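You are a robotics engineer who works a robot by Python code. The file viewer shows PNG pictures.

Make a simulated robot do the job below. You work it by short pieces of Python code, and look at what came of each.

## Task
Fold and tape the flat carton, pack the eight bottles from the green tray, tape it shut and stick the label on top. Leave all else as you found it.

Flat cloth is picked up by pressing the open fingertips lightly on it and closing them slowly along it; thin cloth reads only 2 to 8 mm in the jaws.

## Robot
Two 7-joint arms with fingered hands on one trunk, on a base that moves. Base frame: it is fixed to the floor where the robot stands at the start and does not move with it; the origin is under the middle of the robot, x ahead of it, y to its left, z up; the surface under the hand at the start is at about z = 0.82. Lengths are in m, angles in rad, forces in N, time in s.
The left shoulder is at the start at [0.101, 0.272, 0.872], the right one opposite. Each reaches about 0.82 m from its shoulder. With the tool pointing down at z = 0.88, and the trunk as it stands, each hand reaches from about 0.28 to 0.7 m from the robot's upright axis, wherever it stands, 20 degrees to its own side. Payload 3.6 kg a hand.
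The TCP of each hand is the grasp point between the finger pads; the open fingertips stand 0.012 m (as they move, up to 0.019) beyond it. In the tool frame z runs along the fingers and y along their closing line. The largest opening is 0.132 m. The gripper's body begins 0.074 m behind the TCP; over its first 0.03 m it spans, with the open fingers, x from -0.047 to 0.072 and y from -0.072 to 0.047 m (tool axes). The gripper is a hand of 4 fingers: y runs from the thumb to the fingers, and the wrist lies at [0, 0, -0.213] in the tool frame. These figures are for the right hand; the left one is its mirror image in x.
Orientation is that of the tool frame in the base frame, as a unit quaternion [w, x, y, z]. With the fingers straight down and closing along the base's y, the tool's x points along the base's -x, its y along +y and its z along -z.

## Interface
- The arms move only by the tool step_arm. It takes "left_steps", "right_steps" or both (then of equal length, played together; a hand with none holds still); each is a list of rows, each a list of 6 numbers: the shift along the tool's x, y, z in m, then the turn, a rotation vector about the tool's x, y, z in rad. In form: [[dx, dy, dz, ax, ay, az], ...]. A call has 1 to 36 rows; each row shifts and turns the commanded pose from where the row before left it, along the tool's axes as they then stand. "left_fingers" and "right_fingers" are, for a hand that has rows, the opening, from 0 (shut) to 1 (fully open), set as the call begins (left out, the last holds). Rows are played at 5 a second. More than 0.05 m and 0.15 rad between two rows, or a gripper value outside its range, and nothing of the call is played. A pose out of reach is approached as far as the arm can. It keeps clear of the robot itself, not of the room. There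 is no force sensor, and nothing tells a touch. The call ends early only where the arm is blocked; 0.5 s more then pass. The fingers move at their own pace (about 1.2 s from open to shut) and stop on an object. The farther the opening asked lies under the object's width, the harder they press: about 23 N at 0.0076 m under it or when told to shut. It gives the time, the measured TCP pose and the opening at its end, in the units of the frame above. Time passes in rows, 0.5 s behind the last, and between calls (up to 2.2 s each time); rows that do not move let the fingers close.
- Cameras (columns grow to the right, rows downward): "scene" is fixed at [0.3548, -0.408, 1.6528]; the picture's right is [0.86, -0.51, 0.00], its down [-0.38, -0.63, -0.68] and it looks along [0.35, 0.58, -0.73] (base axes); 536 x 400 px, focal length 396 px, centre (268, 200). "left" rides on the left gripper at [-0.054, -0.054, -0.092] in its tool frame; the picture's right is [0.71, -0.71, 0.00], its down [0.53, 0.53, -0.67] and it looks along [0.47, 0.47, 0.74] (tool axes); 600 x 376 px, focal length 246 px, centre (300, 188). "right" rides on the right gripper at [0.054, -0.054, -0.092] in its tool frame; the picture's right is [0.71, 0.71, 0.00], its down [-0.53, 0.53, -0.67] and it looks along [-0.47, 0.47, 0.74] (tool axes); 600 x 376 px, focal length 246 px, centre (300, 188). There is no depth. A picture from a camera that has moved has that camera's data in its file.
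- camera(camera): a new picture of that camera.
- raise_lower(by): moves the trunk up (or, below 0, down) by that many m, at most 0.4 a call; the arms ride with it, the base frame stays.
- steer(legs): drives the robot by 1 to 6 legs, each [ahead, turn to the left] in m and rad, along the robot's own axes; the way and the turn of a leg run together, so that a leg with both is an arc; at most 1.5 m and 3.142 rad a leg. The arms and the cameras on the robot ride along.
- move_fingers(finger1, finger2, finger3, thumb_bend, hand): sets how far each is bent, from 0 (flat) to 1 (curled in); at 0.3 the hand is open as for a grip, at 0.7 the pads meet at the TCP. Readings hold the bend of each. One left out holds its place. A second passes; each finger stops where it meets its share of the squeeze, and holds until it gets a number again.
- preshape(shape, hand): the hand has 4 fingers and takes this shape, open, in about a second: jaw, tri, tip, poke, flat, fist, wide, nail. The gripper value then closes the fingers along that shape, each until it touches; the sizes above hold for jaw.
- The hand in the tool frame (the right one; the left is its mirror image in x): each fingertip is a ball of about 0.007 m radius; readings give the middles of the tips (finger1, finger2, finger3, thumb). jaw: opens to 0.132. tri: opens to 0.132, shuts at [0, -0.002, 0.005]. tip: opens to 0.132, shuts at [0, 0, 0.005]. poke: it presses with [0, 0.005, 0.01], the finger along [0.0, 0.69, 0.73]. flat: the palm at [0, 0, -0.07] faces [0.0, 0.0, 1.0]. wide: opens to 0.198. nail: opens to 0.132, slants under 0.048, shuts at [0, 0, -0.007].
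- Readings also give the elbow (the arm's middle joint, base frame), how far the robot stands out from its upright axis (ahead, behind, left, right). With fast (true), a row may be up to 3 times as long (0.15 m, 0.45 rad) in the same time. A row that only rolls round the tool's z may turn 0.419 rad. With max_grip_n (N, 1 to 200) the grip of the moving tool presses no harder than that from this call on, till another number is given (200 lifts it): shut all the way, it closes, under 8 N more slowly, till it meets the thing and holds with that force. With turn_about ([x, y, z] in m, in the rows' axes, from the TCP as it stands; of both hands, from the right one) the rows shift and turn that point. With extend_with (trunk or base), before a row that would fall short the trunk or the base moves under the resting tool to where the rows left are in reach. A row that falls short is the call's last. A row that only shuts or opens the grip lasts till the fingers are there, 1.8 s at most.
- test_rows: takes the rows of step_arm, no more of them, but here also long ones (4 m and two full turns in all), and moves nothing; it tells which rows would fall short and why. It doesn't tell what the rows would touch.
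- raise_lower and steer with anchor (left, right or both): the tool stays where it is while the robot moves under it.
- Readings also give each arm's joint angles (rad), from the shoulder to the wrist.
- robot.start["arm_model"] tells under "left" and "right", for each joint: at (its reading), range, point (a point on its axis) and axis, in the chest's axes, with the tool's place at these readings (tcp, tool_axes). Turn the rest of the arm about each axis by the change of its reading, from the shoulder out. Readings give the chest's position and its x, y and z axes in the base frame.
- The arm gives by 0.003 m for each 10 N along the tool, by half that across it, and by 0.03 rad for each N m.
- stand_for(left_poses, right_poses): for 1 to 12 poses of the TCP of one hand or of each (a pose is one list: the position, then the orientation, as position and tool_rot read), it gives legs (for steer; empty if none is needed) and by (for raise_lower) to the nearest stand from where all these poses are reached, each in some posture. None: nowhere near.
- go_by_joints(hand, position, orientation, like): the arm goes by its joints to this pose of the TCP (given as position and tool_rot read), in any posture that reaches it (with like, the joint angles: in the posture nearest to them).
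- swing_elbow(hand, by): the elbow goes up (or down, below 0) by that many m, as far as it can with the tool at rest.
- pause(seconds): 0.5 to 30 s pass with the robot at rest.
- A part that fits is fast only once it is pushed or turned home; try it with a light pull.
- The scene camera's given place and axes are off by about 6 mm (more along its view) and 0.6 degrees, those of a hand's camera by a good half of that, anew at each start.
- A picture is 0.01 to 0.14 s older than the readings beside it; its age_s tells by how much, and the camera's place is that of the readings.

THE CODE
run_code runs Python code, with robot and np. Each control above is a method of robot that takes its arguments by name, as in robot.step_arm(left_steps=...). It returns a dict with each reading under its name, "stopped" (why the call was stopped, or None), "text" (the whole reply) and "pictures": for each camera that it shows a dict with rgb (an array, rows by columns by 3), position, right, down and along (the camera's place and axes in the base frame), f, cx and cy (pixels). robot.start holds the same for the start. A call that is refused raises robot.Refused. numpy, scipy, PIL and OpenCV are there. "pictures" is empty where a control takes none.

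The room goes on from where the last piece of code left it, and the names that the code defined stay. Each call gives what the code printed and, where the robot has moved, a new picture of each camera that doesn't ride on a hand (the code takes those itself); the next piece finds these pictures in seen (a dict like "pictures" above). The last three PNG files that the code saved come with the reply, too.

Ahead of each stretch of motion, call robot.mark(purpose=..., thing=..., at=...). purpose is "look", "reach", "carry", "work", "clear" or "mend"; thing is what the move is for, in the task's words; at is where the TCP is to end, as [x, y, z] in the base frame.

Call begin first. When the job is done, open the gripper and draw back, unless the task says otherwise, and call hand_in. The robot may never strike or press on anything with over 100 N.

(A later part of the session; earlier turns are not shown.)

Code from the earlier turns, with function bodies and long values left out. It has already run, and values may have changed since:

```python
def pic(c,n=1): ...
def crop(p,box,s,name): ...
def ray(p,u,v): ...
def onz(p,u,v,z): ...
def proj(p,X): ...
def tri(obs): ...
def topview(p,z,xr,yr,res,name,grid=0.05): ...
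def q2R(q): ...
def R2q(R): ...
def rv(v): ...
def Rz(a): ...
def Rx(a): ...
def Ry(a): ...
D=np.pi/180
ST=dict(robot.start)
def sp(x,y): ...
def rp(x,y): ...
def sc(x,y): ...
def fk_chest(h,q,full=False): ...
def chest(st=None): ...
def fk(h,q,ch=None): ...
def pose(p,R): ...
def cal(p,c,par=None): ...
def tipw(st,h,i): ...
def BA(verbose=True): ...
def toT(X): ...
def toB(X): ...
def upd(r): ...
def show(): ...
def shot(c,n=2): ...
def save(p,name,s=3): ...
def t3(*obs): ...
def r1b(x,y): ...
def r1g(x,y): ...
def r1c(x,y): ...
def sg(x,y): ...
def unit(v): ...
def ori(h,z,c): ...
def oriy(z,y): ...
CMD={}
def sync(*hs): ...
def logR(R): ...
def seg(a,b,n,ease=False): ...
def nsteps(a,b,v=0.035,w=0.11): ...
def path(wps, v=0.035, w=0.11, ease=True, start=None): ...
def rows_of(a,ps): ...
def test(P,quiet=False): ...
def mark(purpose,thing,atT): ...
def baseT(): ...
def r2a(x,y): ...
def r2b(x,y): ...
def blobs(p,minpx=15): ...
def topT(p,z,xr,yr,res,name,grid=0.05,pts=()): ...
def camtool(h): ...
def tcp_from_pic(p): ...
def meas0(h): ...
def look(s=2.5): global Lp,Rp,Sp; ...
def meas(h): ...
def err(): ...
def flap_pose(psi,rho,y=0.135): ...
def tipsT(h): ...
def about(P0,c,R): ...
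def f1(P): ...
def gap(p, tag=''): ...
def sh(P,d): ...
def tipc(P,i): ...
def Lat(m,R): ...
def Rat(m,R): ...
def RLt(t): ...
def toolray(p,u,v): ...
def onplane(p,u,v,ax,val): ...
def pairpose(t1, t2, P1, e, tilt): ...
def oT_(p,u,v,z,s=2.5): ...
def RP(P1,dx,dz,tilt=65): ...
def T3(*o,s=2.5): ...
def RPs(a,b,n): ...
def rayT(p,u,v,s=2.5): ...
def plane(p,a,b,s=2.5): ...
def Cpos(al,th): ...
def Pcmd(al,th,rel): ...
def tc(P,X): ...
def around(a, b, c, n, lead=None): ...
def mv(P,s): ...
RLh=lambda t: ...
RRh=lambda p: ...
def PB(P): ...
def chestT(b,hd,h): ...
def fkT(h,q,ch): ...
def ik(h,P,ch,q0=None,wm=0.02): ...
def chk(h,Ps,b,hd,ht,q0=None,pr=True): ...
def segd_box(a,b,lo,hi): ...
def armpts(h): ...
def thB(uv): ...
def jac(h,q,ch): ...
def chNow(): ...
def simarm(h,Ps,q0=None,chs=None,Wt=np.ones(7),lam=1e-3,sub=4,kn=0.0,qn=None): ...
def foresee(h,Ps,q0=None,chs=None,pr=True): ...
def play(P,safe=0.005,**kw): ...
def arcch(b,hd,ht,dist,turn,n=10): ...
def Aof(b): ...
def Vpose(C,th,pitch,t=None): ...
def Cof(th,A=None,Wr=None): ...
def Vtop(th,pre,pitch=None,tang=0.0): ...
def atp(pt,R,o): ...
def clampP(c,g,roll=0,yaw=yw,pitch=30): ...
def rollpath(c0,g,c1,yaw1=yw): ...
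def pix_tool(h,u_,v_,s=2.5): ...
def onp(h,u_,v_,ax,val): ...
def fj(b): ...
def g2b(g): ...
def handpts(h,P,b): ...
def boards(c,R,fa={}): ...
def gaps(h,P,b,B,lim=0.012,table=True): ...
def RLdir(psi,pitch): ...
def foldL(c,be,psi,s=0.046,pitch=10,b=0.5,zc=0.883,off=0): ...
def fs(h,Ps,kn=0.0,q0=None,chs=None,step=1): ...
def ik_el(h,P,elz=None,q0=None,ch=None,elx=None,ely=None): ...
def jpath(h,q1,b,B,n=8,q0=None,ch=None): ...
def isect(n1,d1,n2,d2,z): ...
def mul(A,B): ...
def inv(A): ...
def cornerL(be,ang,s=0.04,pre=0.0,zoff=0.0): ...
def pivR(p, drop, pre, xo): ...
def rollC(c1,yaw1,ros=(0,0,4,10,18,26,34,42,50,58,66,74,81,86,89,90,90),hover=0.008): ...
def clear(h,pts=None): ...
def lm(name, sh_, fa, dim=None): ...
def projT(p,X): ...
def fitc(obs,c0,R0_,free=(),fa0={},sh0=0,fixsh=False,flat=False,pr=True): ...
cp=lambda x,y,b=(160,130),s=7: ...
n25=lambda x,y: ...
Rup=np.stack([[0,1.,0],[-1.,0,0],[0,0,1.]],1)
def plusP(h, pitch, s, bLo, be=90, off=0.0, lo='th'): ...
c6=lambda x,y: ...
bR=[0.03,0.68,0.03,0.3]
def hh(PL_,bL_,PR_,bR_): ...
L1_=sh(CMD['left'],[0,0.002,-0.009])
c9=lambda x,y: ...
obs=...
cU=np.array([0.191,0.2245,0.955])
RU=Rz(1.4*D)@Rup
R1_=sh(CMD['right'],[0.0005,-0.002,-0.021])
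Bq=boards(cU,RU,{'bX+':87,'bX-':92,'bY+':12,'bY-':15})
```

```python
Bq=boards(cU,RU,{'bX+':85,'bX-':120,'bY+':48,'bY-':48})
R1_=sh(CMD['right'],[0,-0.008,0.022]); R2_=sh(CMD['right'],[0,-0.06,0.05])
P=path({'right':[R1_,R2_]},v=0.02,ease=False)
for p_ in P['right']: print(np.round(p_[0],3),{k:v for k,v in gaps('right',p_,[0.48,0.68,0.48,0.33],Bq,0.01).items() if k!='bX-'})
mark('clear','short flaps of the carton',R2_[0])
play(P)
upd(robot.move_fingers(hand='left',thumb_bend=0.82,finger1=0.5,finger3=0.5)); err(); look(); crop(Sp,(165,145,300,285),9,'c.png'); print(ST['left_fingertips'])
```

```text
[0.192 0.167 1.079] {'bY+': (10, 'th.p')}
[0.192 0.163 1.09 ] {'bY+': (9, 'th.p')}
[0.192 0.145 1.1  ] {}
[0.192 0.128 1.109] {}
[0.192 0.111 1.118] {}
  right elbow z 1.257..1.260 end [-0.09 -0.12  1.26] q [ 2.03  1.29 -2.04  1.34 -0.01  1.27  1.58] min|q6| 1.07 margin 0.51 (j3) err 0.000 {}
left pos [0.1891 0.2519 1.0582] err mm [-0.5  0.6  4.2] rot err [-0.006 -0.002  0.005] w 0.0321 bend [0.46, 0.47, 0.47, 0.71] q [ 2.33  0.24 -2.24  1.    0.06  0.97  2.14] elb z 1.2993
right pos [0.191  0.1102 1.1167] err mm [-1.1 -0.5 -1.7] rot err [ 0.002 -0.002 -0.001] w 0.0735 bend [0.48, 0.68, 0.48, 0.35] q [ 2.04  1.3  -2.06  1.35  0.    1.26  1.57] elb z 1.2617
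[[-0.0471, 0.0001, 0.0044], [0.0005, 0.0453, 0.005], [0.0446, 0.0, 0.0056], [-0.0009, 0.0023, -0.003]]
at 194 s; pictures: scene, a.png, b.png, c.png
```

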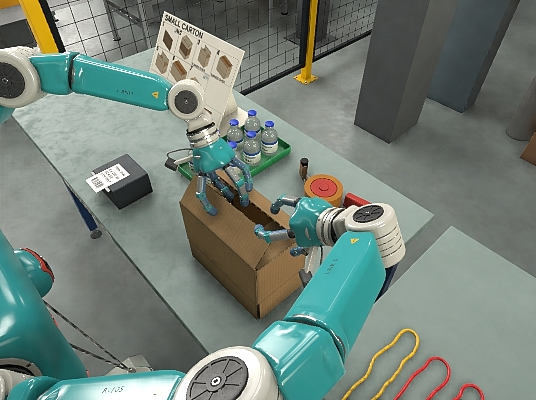

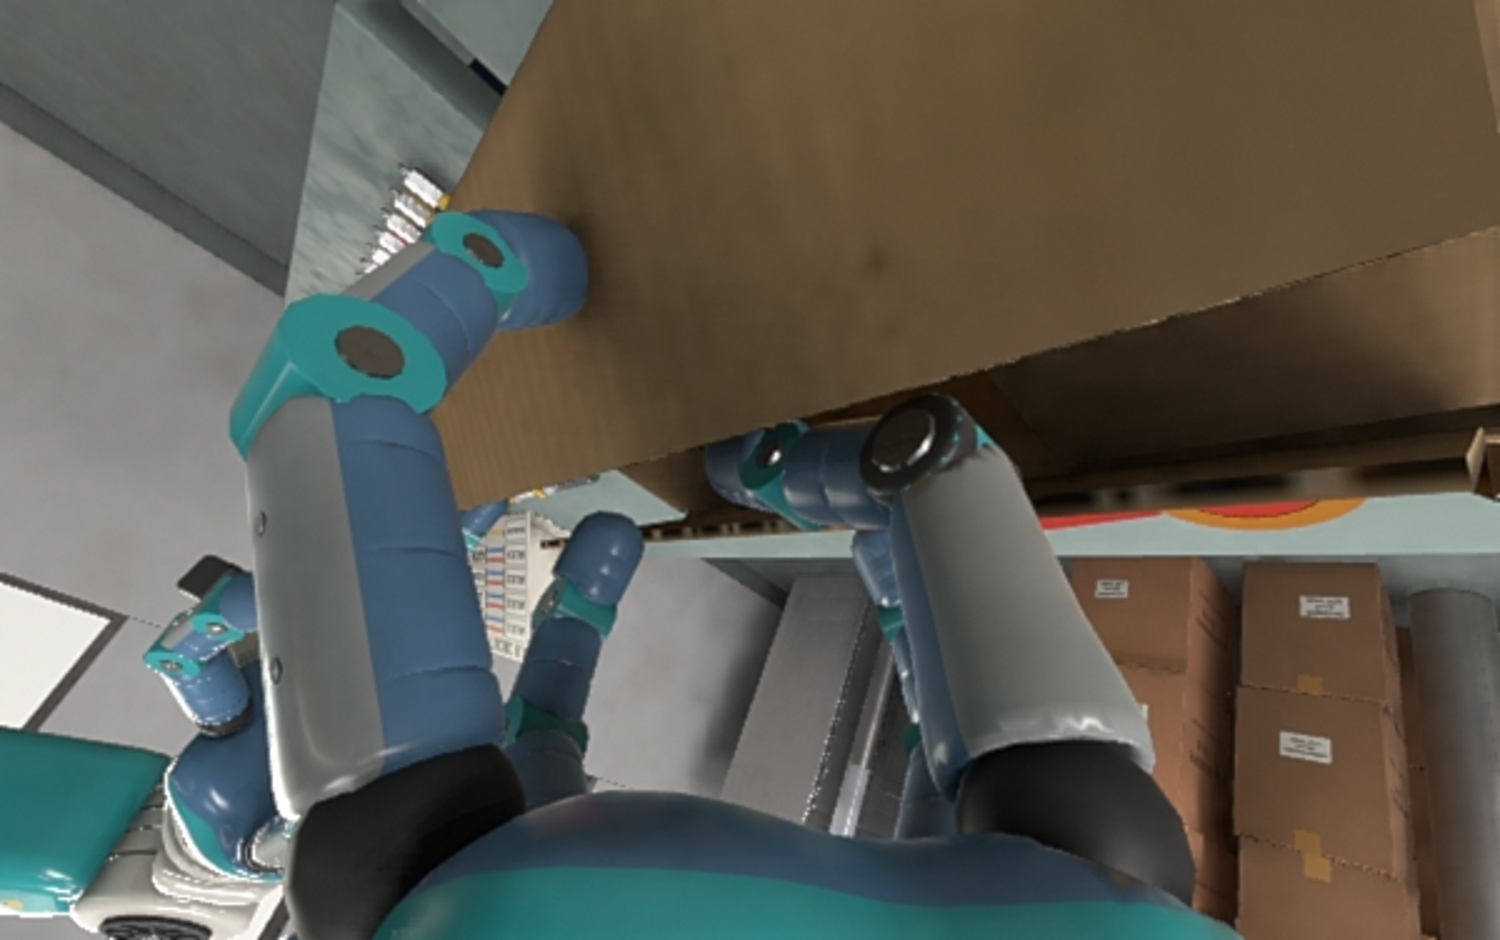

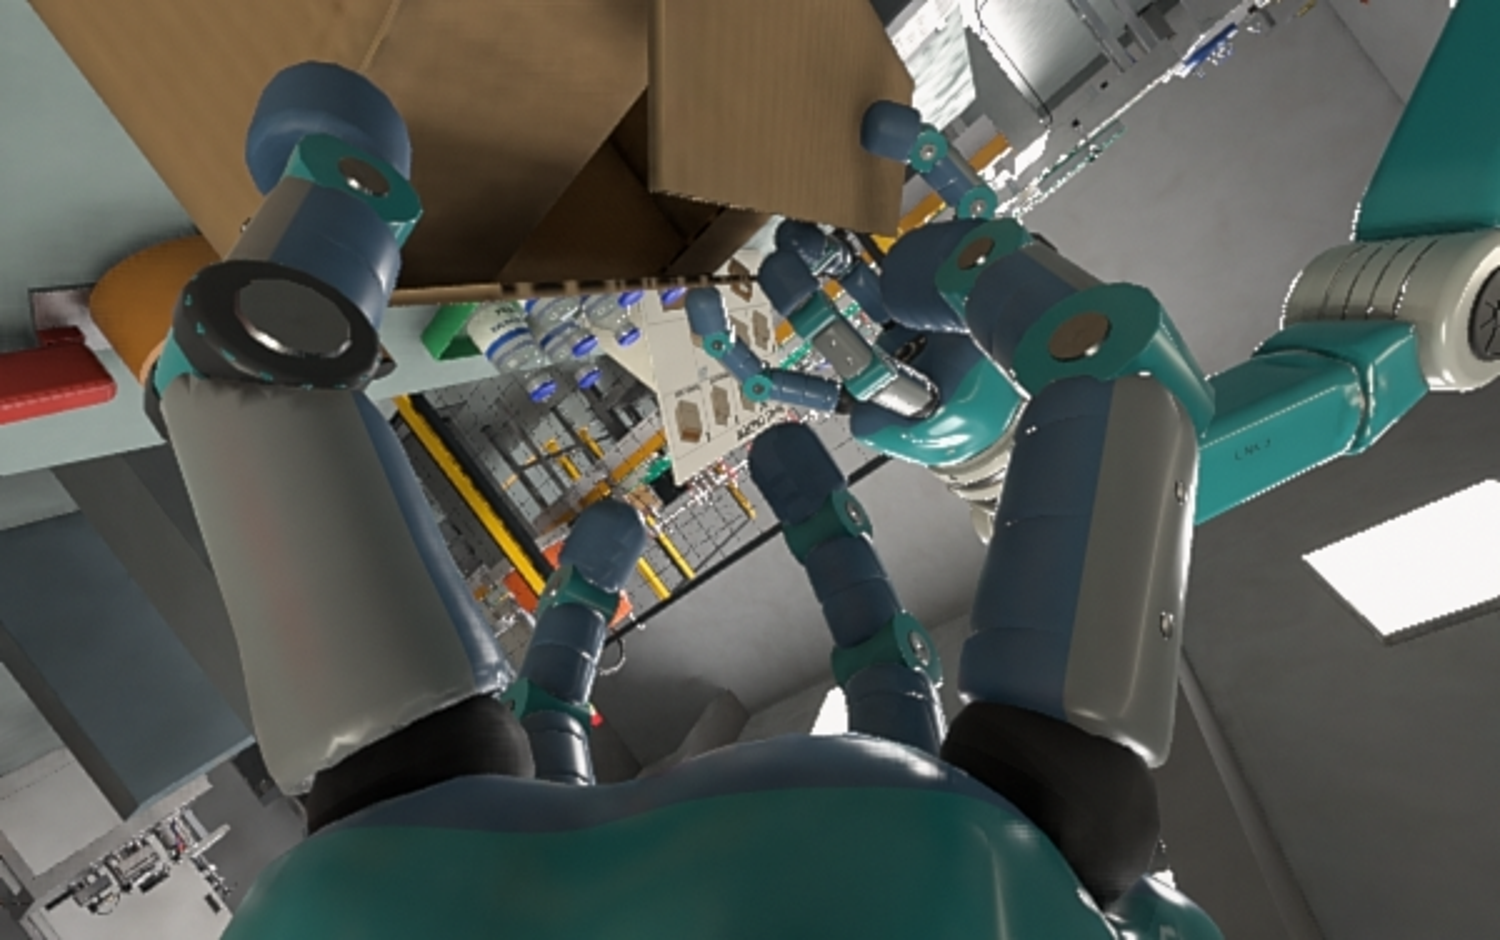

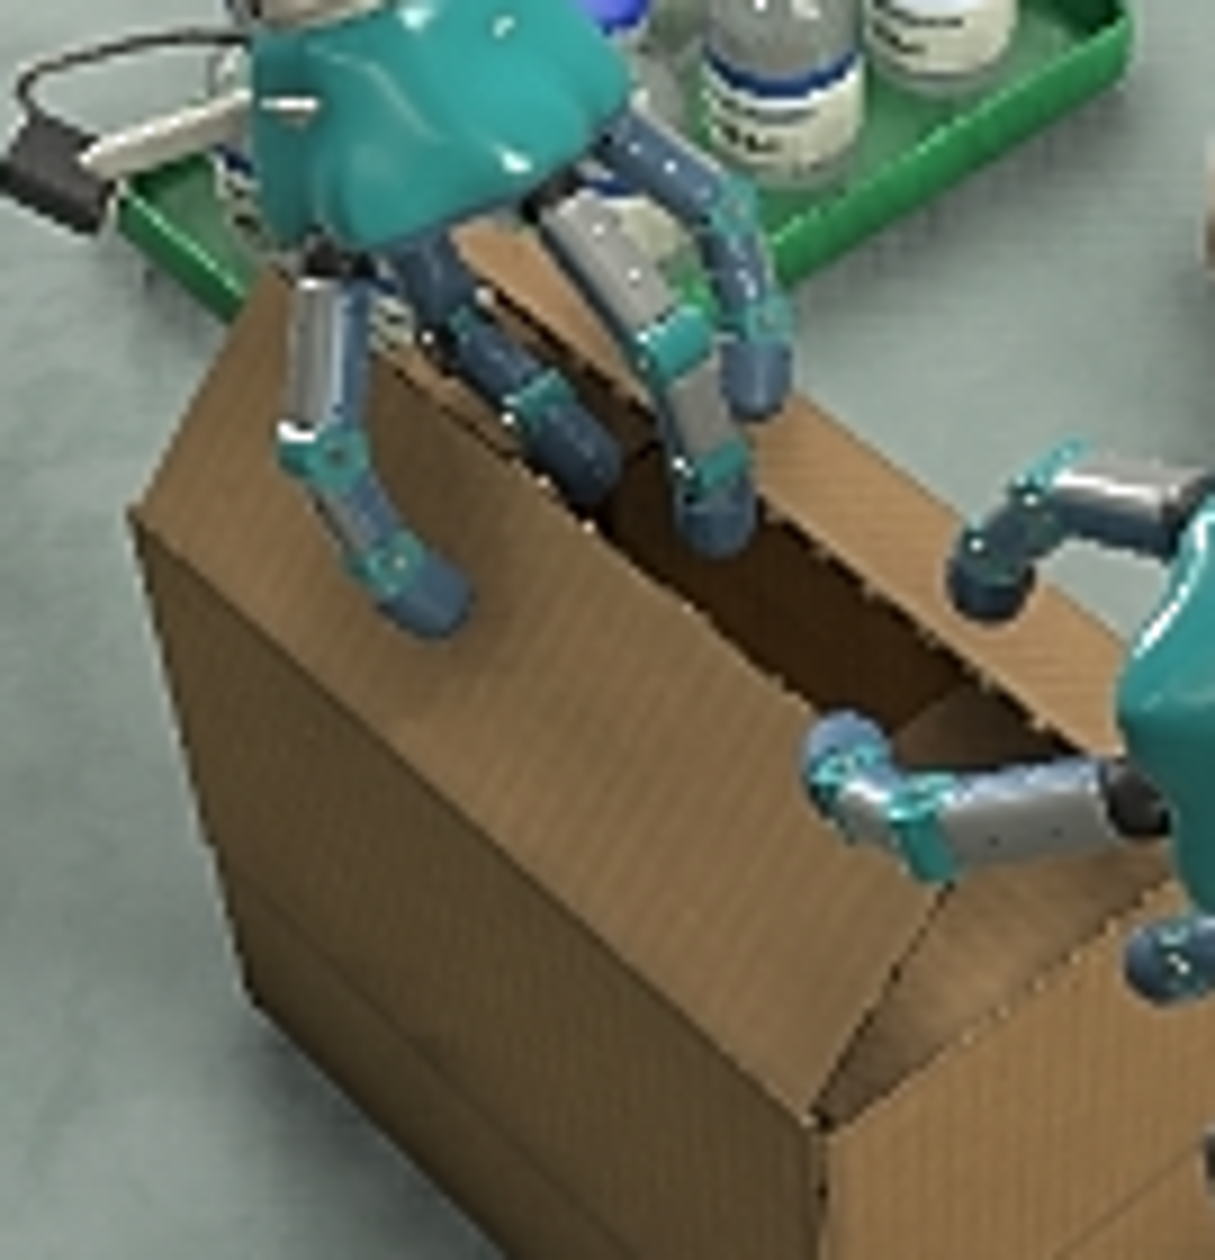

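```python
mark('work','long flaps of the carton',CMD['left'][0]-np.array([0,0,0.028]))
L1_=sh(CMD['left'],[0,0.003,0.011])
play({'left':seg(CMD['left'],L1_,2,True)})
upd(robot.move_fingers(hand='left',finger1=0.57,finger3=0.57)); err(); print([np.round(RU.T@(t-cU),4) for t in tipsT('left')]); look(); crop(Sp,(165,145,300,285),9,'c.png')
```

```text
left elbow z 1.297..1.299 end [-0.03  0.54  1.3 ] q [ 2.33  0.24 -2.24  0.99  0.05  0.99  2.14] min|q6| 0.98 margin 0.32 (j3) err 0.000 {}
left pos [0.1883 0.2559 1.067 ] err mm [-1.2  1.6  2. ] rot err [-0.003 -0.004  0.008] w 0.0289 bend [0.5, 0.47, 0.48, 0.88] q [ 2.35  0.25 -2.24  1.    0.06  0.99  2.15] elb z 1.3041
right pos [0.191  0.1102 1.1166] err mm [-1.  -0.6 -1.7] rot err [ 0.002 -0.002 -0.001] w 0.0735 bend [0.48, 0.68, 0.48, 0.35] q [ 2.04  1.3  -2.06  1.35  0.    1.26  1.57] elb z 1.2617
[array([0.0278, 0.0411, 0.1054]), array([-0.0105,  0.0013,  0.1297]), array([ 0.0283, -0.0399,  0.1073]), array([0.0265, 0.002 , 0.1253])]
at 195 s; pictures: scene, a.png, b.png, c.png
```

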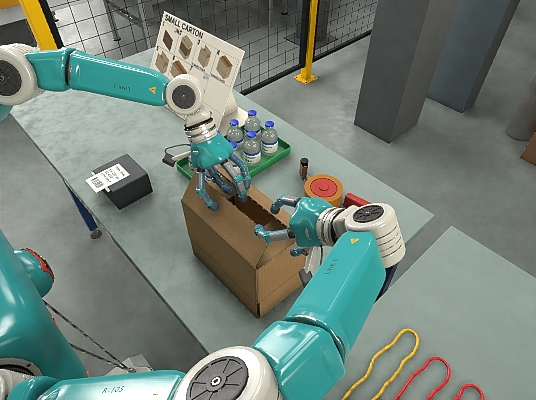

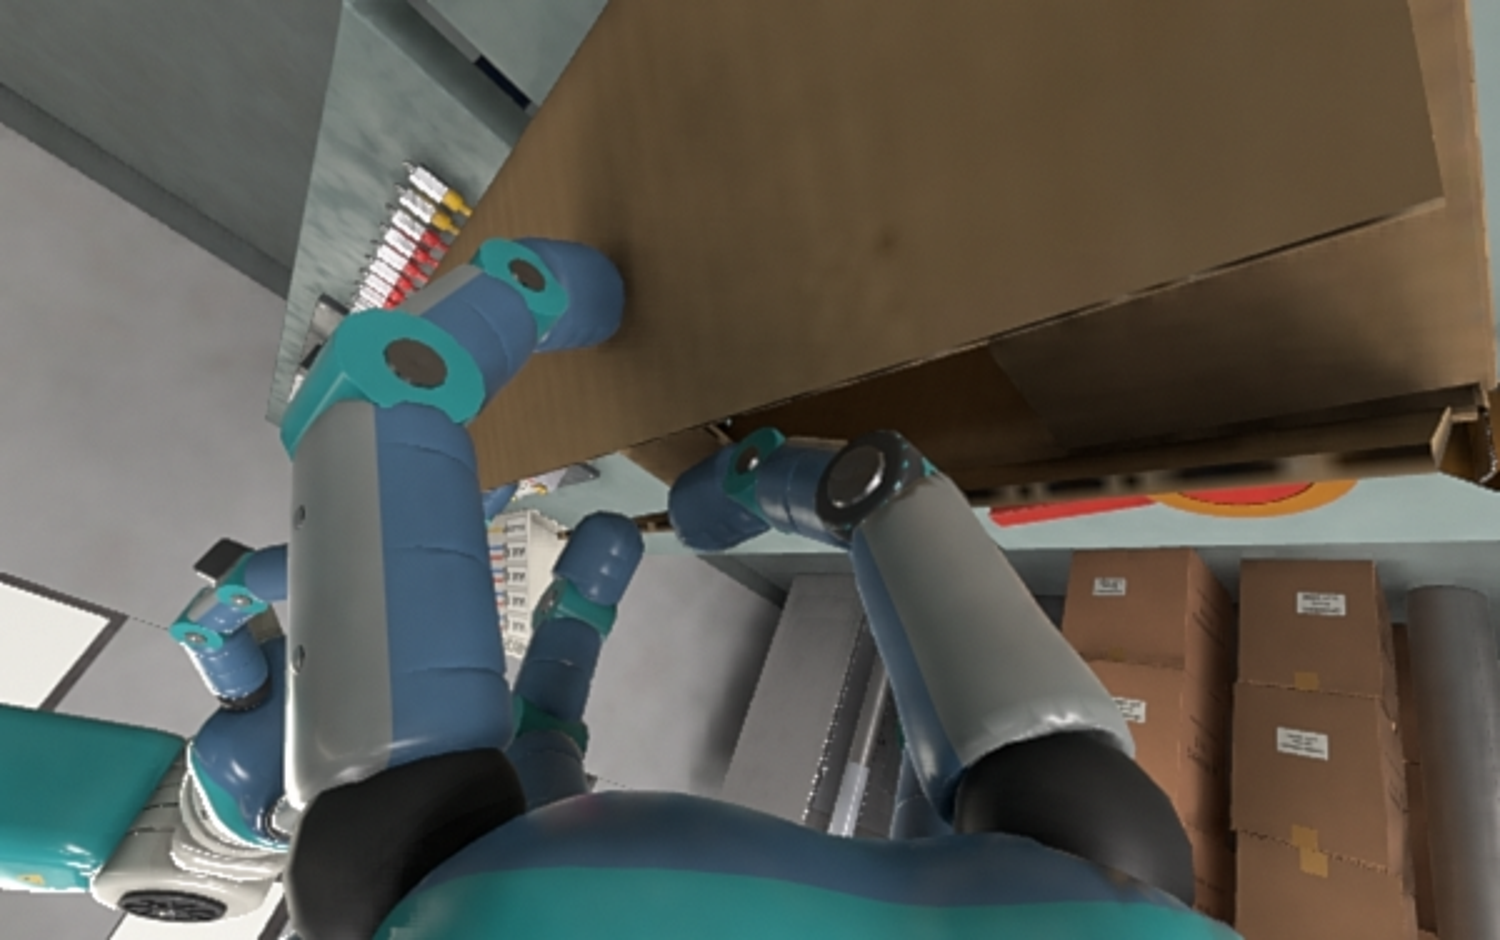

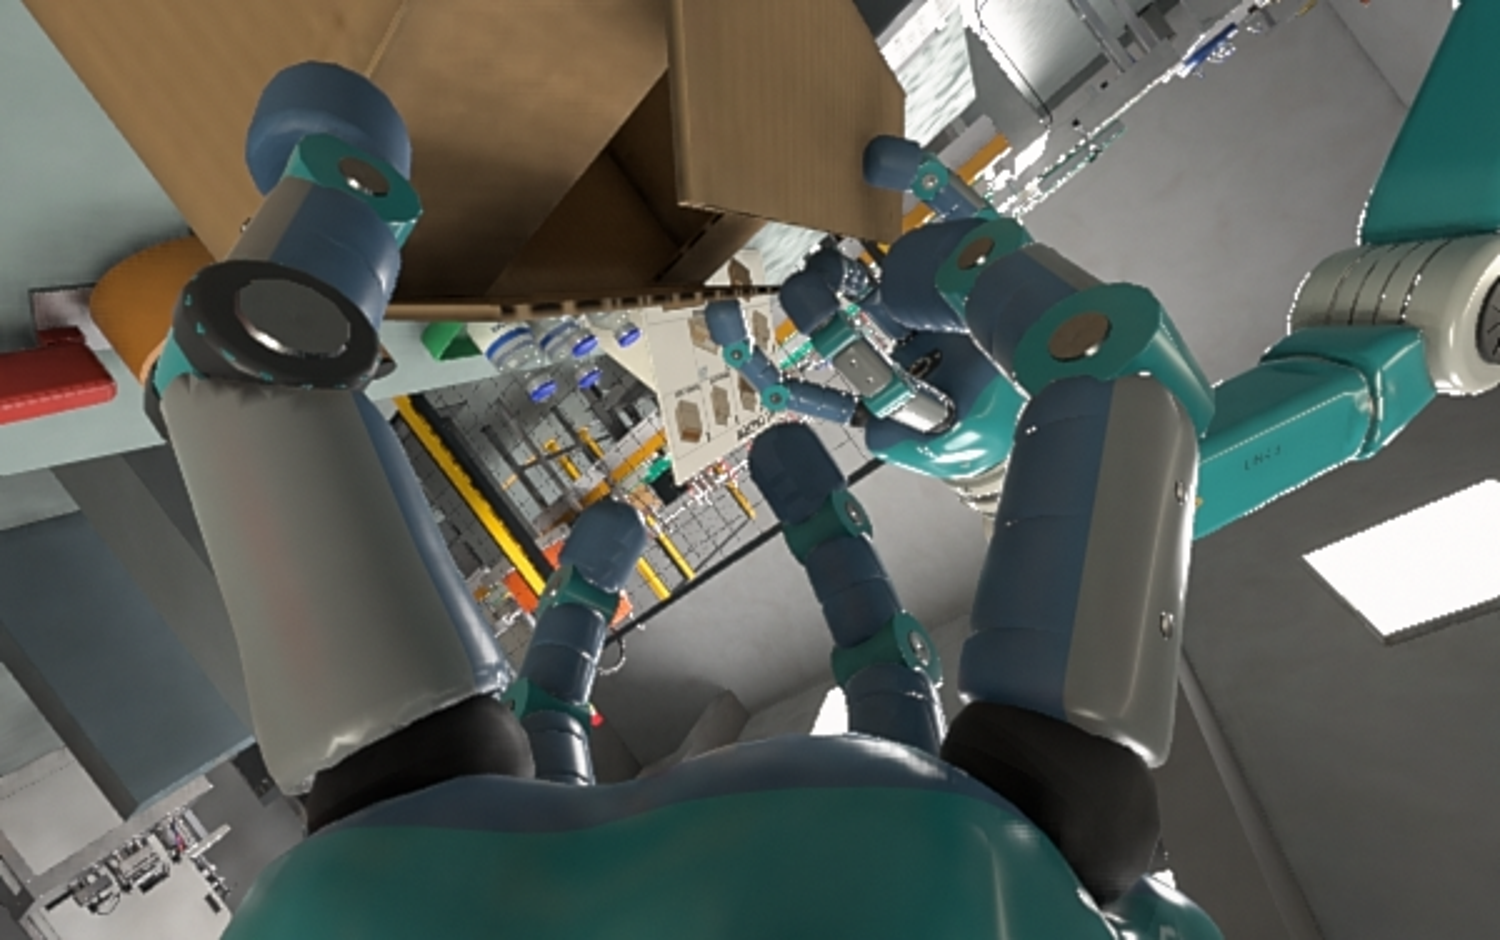

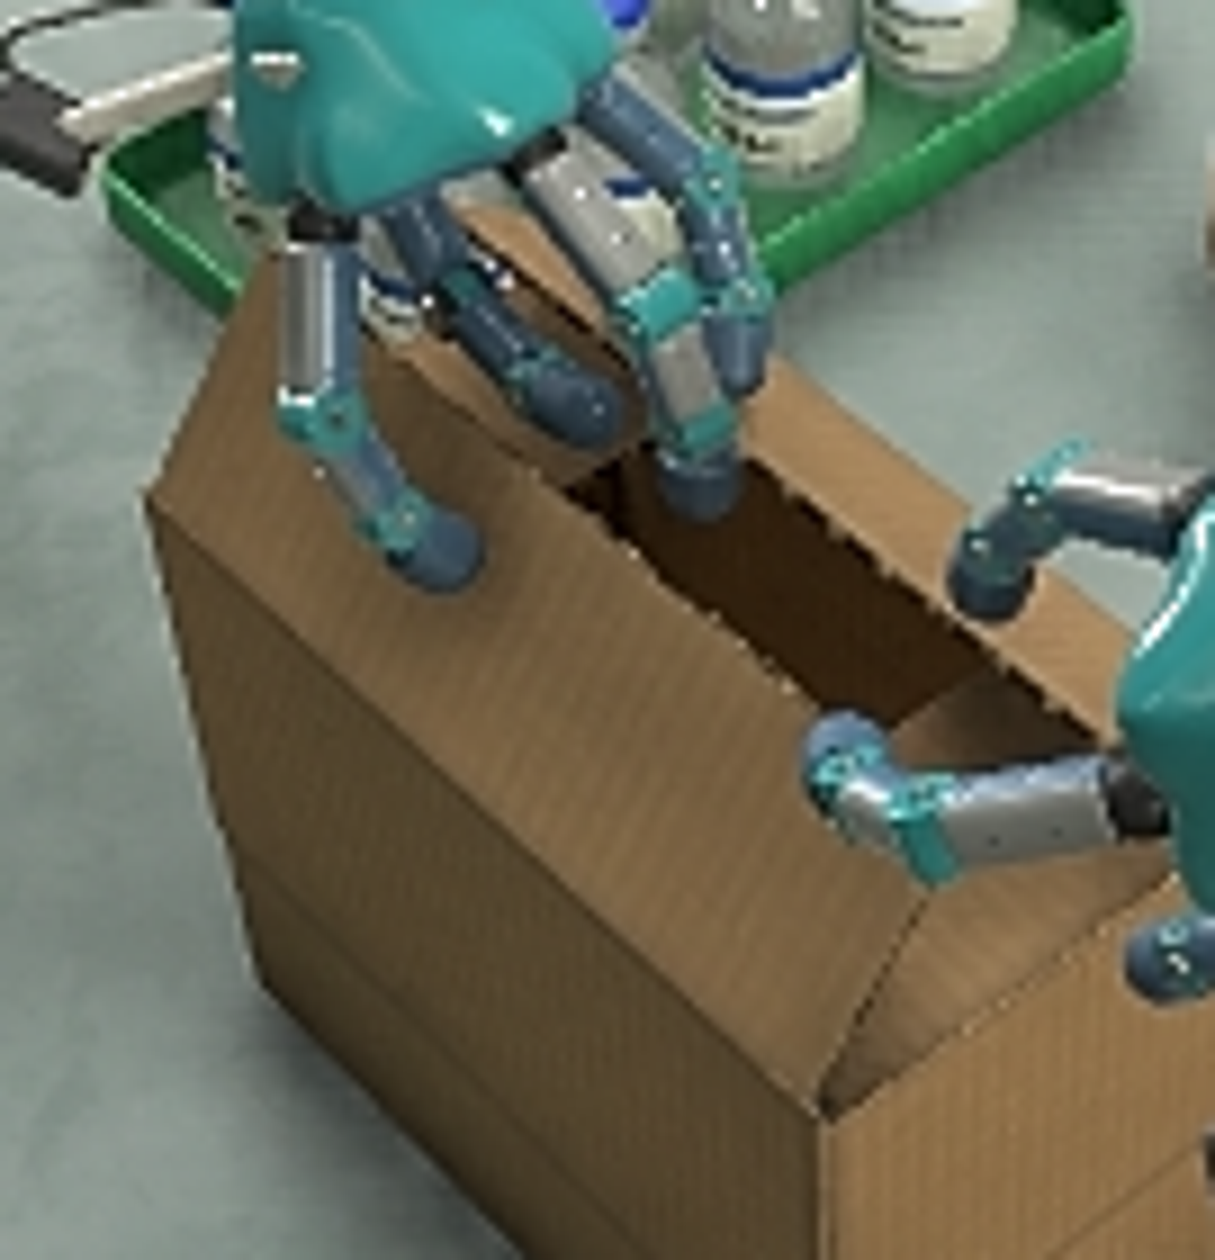

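```python
import inspect
look()
show()
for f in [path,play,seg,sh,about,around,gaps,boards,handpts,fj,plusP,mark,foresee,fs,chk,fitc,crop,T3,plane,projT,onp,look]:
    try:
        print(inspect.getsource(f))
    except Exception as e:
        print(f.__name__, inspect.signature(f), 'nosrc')
```

```text
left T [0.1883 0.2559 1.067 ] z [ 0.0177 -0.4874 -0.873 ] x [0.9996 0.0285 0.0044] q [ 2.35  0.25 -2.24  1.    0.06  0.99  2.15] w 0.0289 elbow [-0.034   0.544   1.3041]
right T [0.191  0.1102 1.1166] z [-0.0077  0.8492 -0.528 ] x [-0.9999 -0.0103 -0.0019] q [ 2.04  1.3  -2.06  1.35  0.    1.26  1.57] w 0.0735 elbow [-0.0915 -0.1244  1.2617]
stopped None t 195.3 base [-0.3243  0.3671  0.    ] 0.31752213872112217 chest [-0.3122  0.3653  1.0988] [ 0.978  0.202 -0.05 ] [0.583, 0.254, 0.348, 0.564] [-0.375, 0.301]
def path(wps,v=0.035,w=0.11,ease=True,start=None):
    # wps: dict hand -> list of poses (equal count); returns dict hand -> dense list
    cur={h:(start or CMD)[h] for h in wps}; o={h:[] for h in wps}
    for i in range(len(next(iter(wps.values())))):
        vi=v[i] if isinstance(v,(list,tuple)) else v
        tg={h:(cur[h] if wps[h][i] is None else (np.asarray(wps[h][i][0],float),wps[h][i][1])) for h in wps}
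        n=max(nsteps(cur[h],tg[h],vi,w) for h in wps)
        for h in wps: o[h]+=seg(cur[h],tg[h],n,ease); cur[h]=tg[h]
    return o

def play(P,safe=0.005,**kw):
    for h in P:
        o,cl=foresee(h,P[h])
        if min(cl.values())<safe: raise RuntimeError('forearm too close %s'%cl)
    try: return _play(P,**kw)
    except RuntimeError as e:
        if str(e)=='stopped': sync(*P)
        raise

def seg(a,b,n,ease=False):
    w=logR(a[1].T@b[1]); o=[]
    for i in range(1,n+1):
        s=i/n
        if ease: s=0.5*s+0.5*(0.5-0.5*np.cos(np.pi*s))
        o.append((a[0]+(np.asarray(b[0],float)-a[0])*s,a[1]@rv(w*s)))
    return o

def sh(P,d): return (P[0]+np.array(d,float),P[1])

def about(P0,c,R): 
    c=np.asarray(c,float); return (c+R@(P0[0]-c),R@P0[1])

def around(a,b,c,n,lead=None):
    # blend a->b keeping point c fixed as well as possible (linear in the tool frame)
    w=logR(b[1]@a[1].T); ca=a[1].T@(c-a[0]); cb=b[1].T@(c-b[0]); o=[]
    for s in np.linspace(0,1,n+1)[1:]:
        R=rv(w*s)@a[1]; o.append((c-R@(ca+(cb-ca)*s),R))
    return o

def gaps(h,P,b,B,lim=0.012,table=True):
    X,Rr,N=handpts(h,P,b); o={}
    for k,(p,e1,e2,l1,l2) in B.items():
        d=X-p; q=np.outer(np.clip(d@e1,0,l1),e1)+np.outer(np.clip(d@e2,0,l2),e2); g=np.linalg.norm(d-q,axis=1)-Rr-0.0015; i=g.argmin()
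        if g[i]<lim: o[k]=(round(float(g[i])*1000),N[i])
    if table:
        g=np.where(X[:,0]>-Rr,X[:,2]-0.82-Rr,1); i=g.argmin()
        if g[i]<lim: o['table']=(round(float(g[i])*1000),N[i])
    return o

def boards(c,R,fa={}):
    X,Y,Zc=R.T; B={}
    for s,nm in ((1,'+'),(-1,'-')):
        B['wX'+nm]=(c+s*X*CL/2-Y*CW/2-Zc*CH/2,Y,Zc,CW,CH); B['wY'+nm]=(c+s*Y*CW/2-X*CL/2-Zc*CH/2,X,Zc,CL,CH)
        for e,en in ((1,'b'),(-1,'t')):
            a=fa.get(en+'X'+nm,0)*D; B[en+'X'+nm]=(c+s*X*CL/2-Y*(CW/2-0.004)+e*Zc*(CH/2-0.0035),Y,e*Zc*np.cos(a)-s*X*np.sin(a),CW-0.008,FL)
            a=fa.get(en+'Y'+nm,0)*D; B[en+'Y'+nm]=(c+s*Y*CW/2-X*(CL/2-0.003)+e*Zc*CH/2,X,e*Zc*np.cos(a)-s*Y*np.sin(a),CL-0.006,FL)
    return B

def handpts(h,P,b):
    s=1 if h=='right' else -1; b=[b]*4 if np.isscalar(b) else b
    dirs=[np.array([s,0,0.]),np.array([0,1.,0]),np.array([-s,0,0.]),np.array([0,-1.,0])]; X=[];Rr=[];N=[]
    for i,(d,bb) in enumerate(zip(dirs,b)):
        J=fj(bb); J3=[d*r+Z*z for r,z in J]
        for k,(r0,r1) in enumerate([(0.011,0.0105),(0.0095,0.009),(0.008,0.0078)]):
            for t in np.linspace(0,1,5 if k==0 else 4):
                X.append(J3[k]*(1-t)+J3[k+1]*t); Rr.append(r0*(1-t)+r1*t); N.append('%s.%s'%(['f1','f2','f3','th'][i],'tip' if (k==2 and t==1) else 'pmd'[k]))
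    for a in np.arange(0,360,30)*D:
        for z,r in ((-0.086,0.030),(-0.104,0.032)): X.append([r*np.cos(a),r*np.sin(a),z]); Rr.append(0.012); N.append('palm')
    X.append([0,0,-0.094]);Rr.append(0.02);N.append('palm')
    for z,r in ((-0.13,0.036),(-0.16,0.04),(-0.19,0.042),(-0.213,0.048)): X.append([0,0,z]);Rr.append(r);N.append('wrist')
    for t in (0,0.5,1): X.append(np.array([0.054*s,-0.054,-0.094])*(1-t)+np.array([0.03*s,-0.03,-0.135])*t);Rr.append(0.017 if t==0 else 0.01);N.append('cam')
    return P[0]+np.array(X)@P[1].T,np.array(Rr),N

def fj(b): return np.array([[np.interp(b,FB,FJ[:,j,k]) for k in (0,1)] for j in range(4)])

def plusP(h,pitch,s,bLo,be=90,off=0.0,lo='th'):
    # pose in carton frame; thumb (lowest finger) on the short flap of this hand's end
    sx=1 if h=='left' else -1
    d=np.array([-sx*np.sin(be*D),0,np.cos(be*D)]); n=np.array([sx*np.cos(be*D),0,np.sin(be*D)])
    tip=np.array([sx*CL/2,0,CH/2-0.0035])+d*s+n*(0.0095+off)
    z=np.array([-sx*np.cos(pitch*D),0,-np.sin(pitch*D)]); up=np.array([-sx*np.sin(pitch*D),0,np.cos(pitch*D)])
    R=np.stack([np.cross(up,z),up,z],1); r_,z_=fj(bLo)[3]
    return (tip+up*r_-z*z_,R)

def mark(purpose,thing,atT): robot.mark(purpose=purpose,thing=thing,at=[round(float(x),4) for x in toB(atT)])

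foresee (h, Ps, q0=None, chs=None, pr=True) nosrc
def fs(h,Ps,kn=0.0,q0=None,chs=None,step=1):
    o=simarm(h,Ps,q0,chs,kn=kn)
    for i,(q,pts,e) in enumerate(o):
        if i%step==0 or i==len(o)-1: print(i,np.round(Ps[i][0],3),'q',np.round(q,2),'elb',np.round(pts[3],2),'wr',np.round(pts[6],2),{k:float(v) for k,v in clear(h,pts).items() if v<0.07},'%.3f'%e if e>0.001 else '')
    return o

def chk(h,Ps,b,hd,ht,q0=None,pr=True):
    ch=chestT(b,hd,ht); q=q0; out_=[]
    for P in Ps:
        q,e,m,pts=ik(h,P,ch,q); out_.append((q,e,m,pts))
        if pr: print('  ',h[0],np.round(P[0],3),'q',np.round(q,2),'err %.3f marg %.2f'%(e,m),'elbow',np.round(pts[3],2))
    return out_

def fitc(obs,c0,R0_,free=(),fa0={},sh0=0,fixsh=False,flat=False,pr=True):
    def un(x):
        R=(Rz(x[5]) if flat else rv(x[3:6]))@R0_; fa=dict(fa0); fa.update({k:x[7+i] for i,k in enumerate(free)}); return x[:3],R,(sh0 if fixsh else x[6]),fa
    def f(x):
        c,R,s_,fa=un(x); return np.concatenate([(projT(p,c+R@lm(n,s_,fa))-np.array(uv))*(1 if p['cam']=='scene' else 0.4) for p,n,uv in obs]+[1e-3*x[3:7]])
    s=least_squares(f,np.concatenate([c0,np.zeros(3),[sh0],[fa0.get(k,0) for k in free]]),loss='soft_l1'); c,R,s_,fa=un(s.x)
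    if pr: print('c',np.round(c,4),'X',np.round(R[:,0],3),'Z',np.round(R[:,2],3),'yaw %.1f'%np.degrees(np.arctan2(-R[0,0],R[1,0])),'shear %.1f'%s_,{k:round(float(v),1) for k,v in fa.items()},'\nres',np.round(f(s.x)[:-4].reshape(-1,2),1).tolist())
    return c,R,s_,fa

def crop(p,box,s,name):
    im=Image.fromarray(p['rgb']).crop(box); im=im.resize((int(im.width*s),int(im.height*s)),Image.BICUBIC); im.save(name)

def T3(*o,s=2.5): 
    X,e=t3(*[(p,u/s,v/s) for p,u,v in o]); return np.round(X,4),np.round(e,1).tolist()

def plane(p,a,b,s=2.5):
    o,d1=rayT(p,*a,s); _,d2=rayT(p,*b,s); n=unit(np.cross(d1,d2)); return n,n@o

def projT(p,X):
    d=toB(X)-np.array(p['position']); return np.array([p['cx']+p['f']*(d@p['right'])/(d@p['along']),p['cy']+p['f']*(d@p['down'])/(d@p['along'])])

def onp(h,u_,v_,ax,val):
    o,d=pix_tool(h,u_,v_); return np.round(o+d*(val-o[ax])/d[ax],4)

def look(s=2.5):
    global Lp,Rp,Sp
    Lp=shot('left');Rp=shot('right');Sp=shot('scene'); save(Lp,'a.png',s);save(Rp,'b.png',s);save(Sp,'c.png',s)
at 195 s; pictures: a.png, b.png, c.png
```

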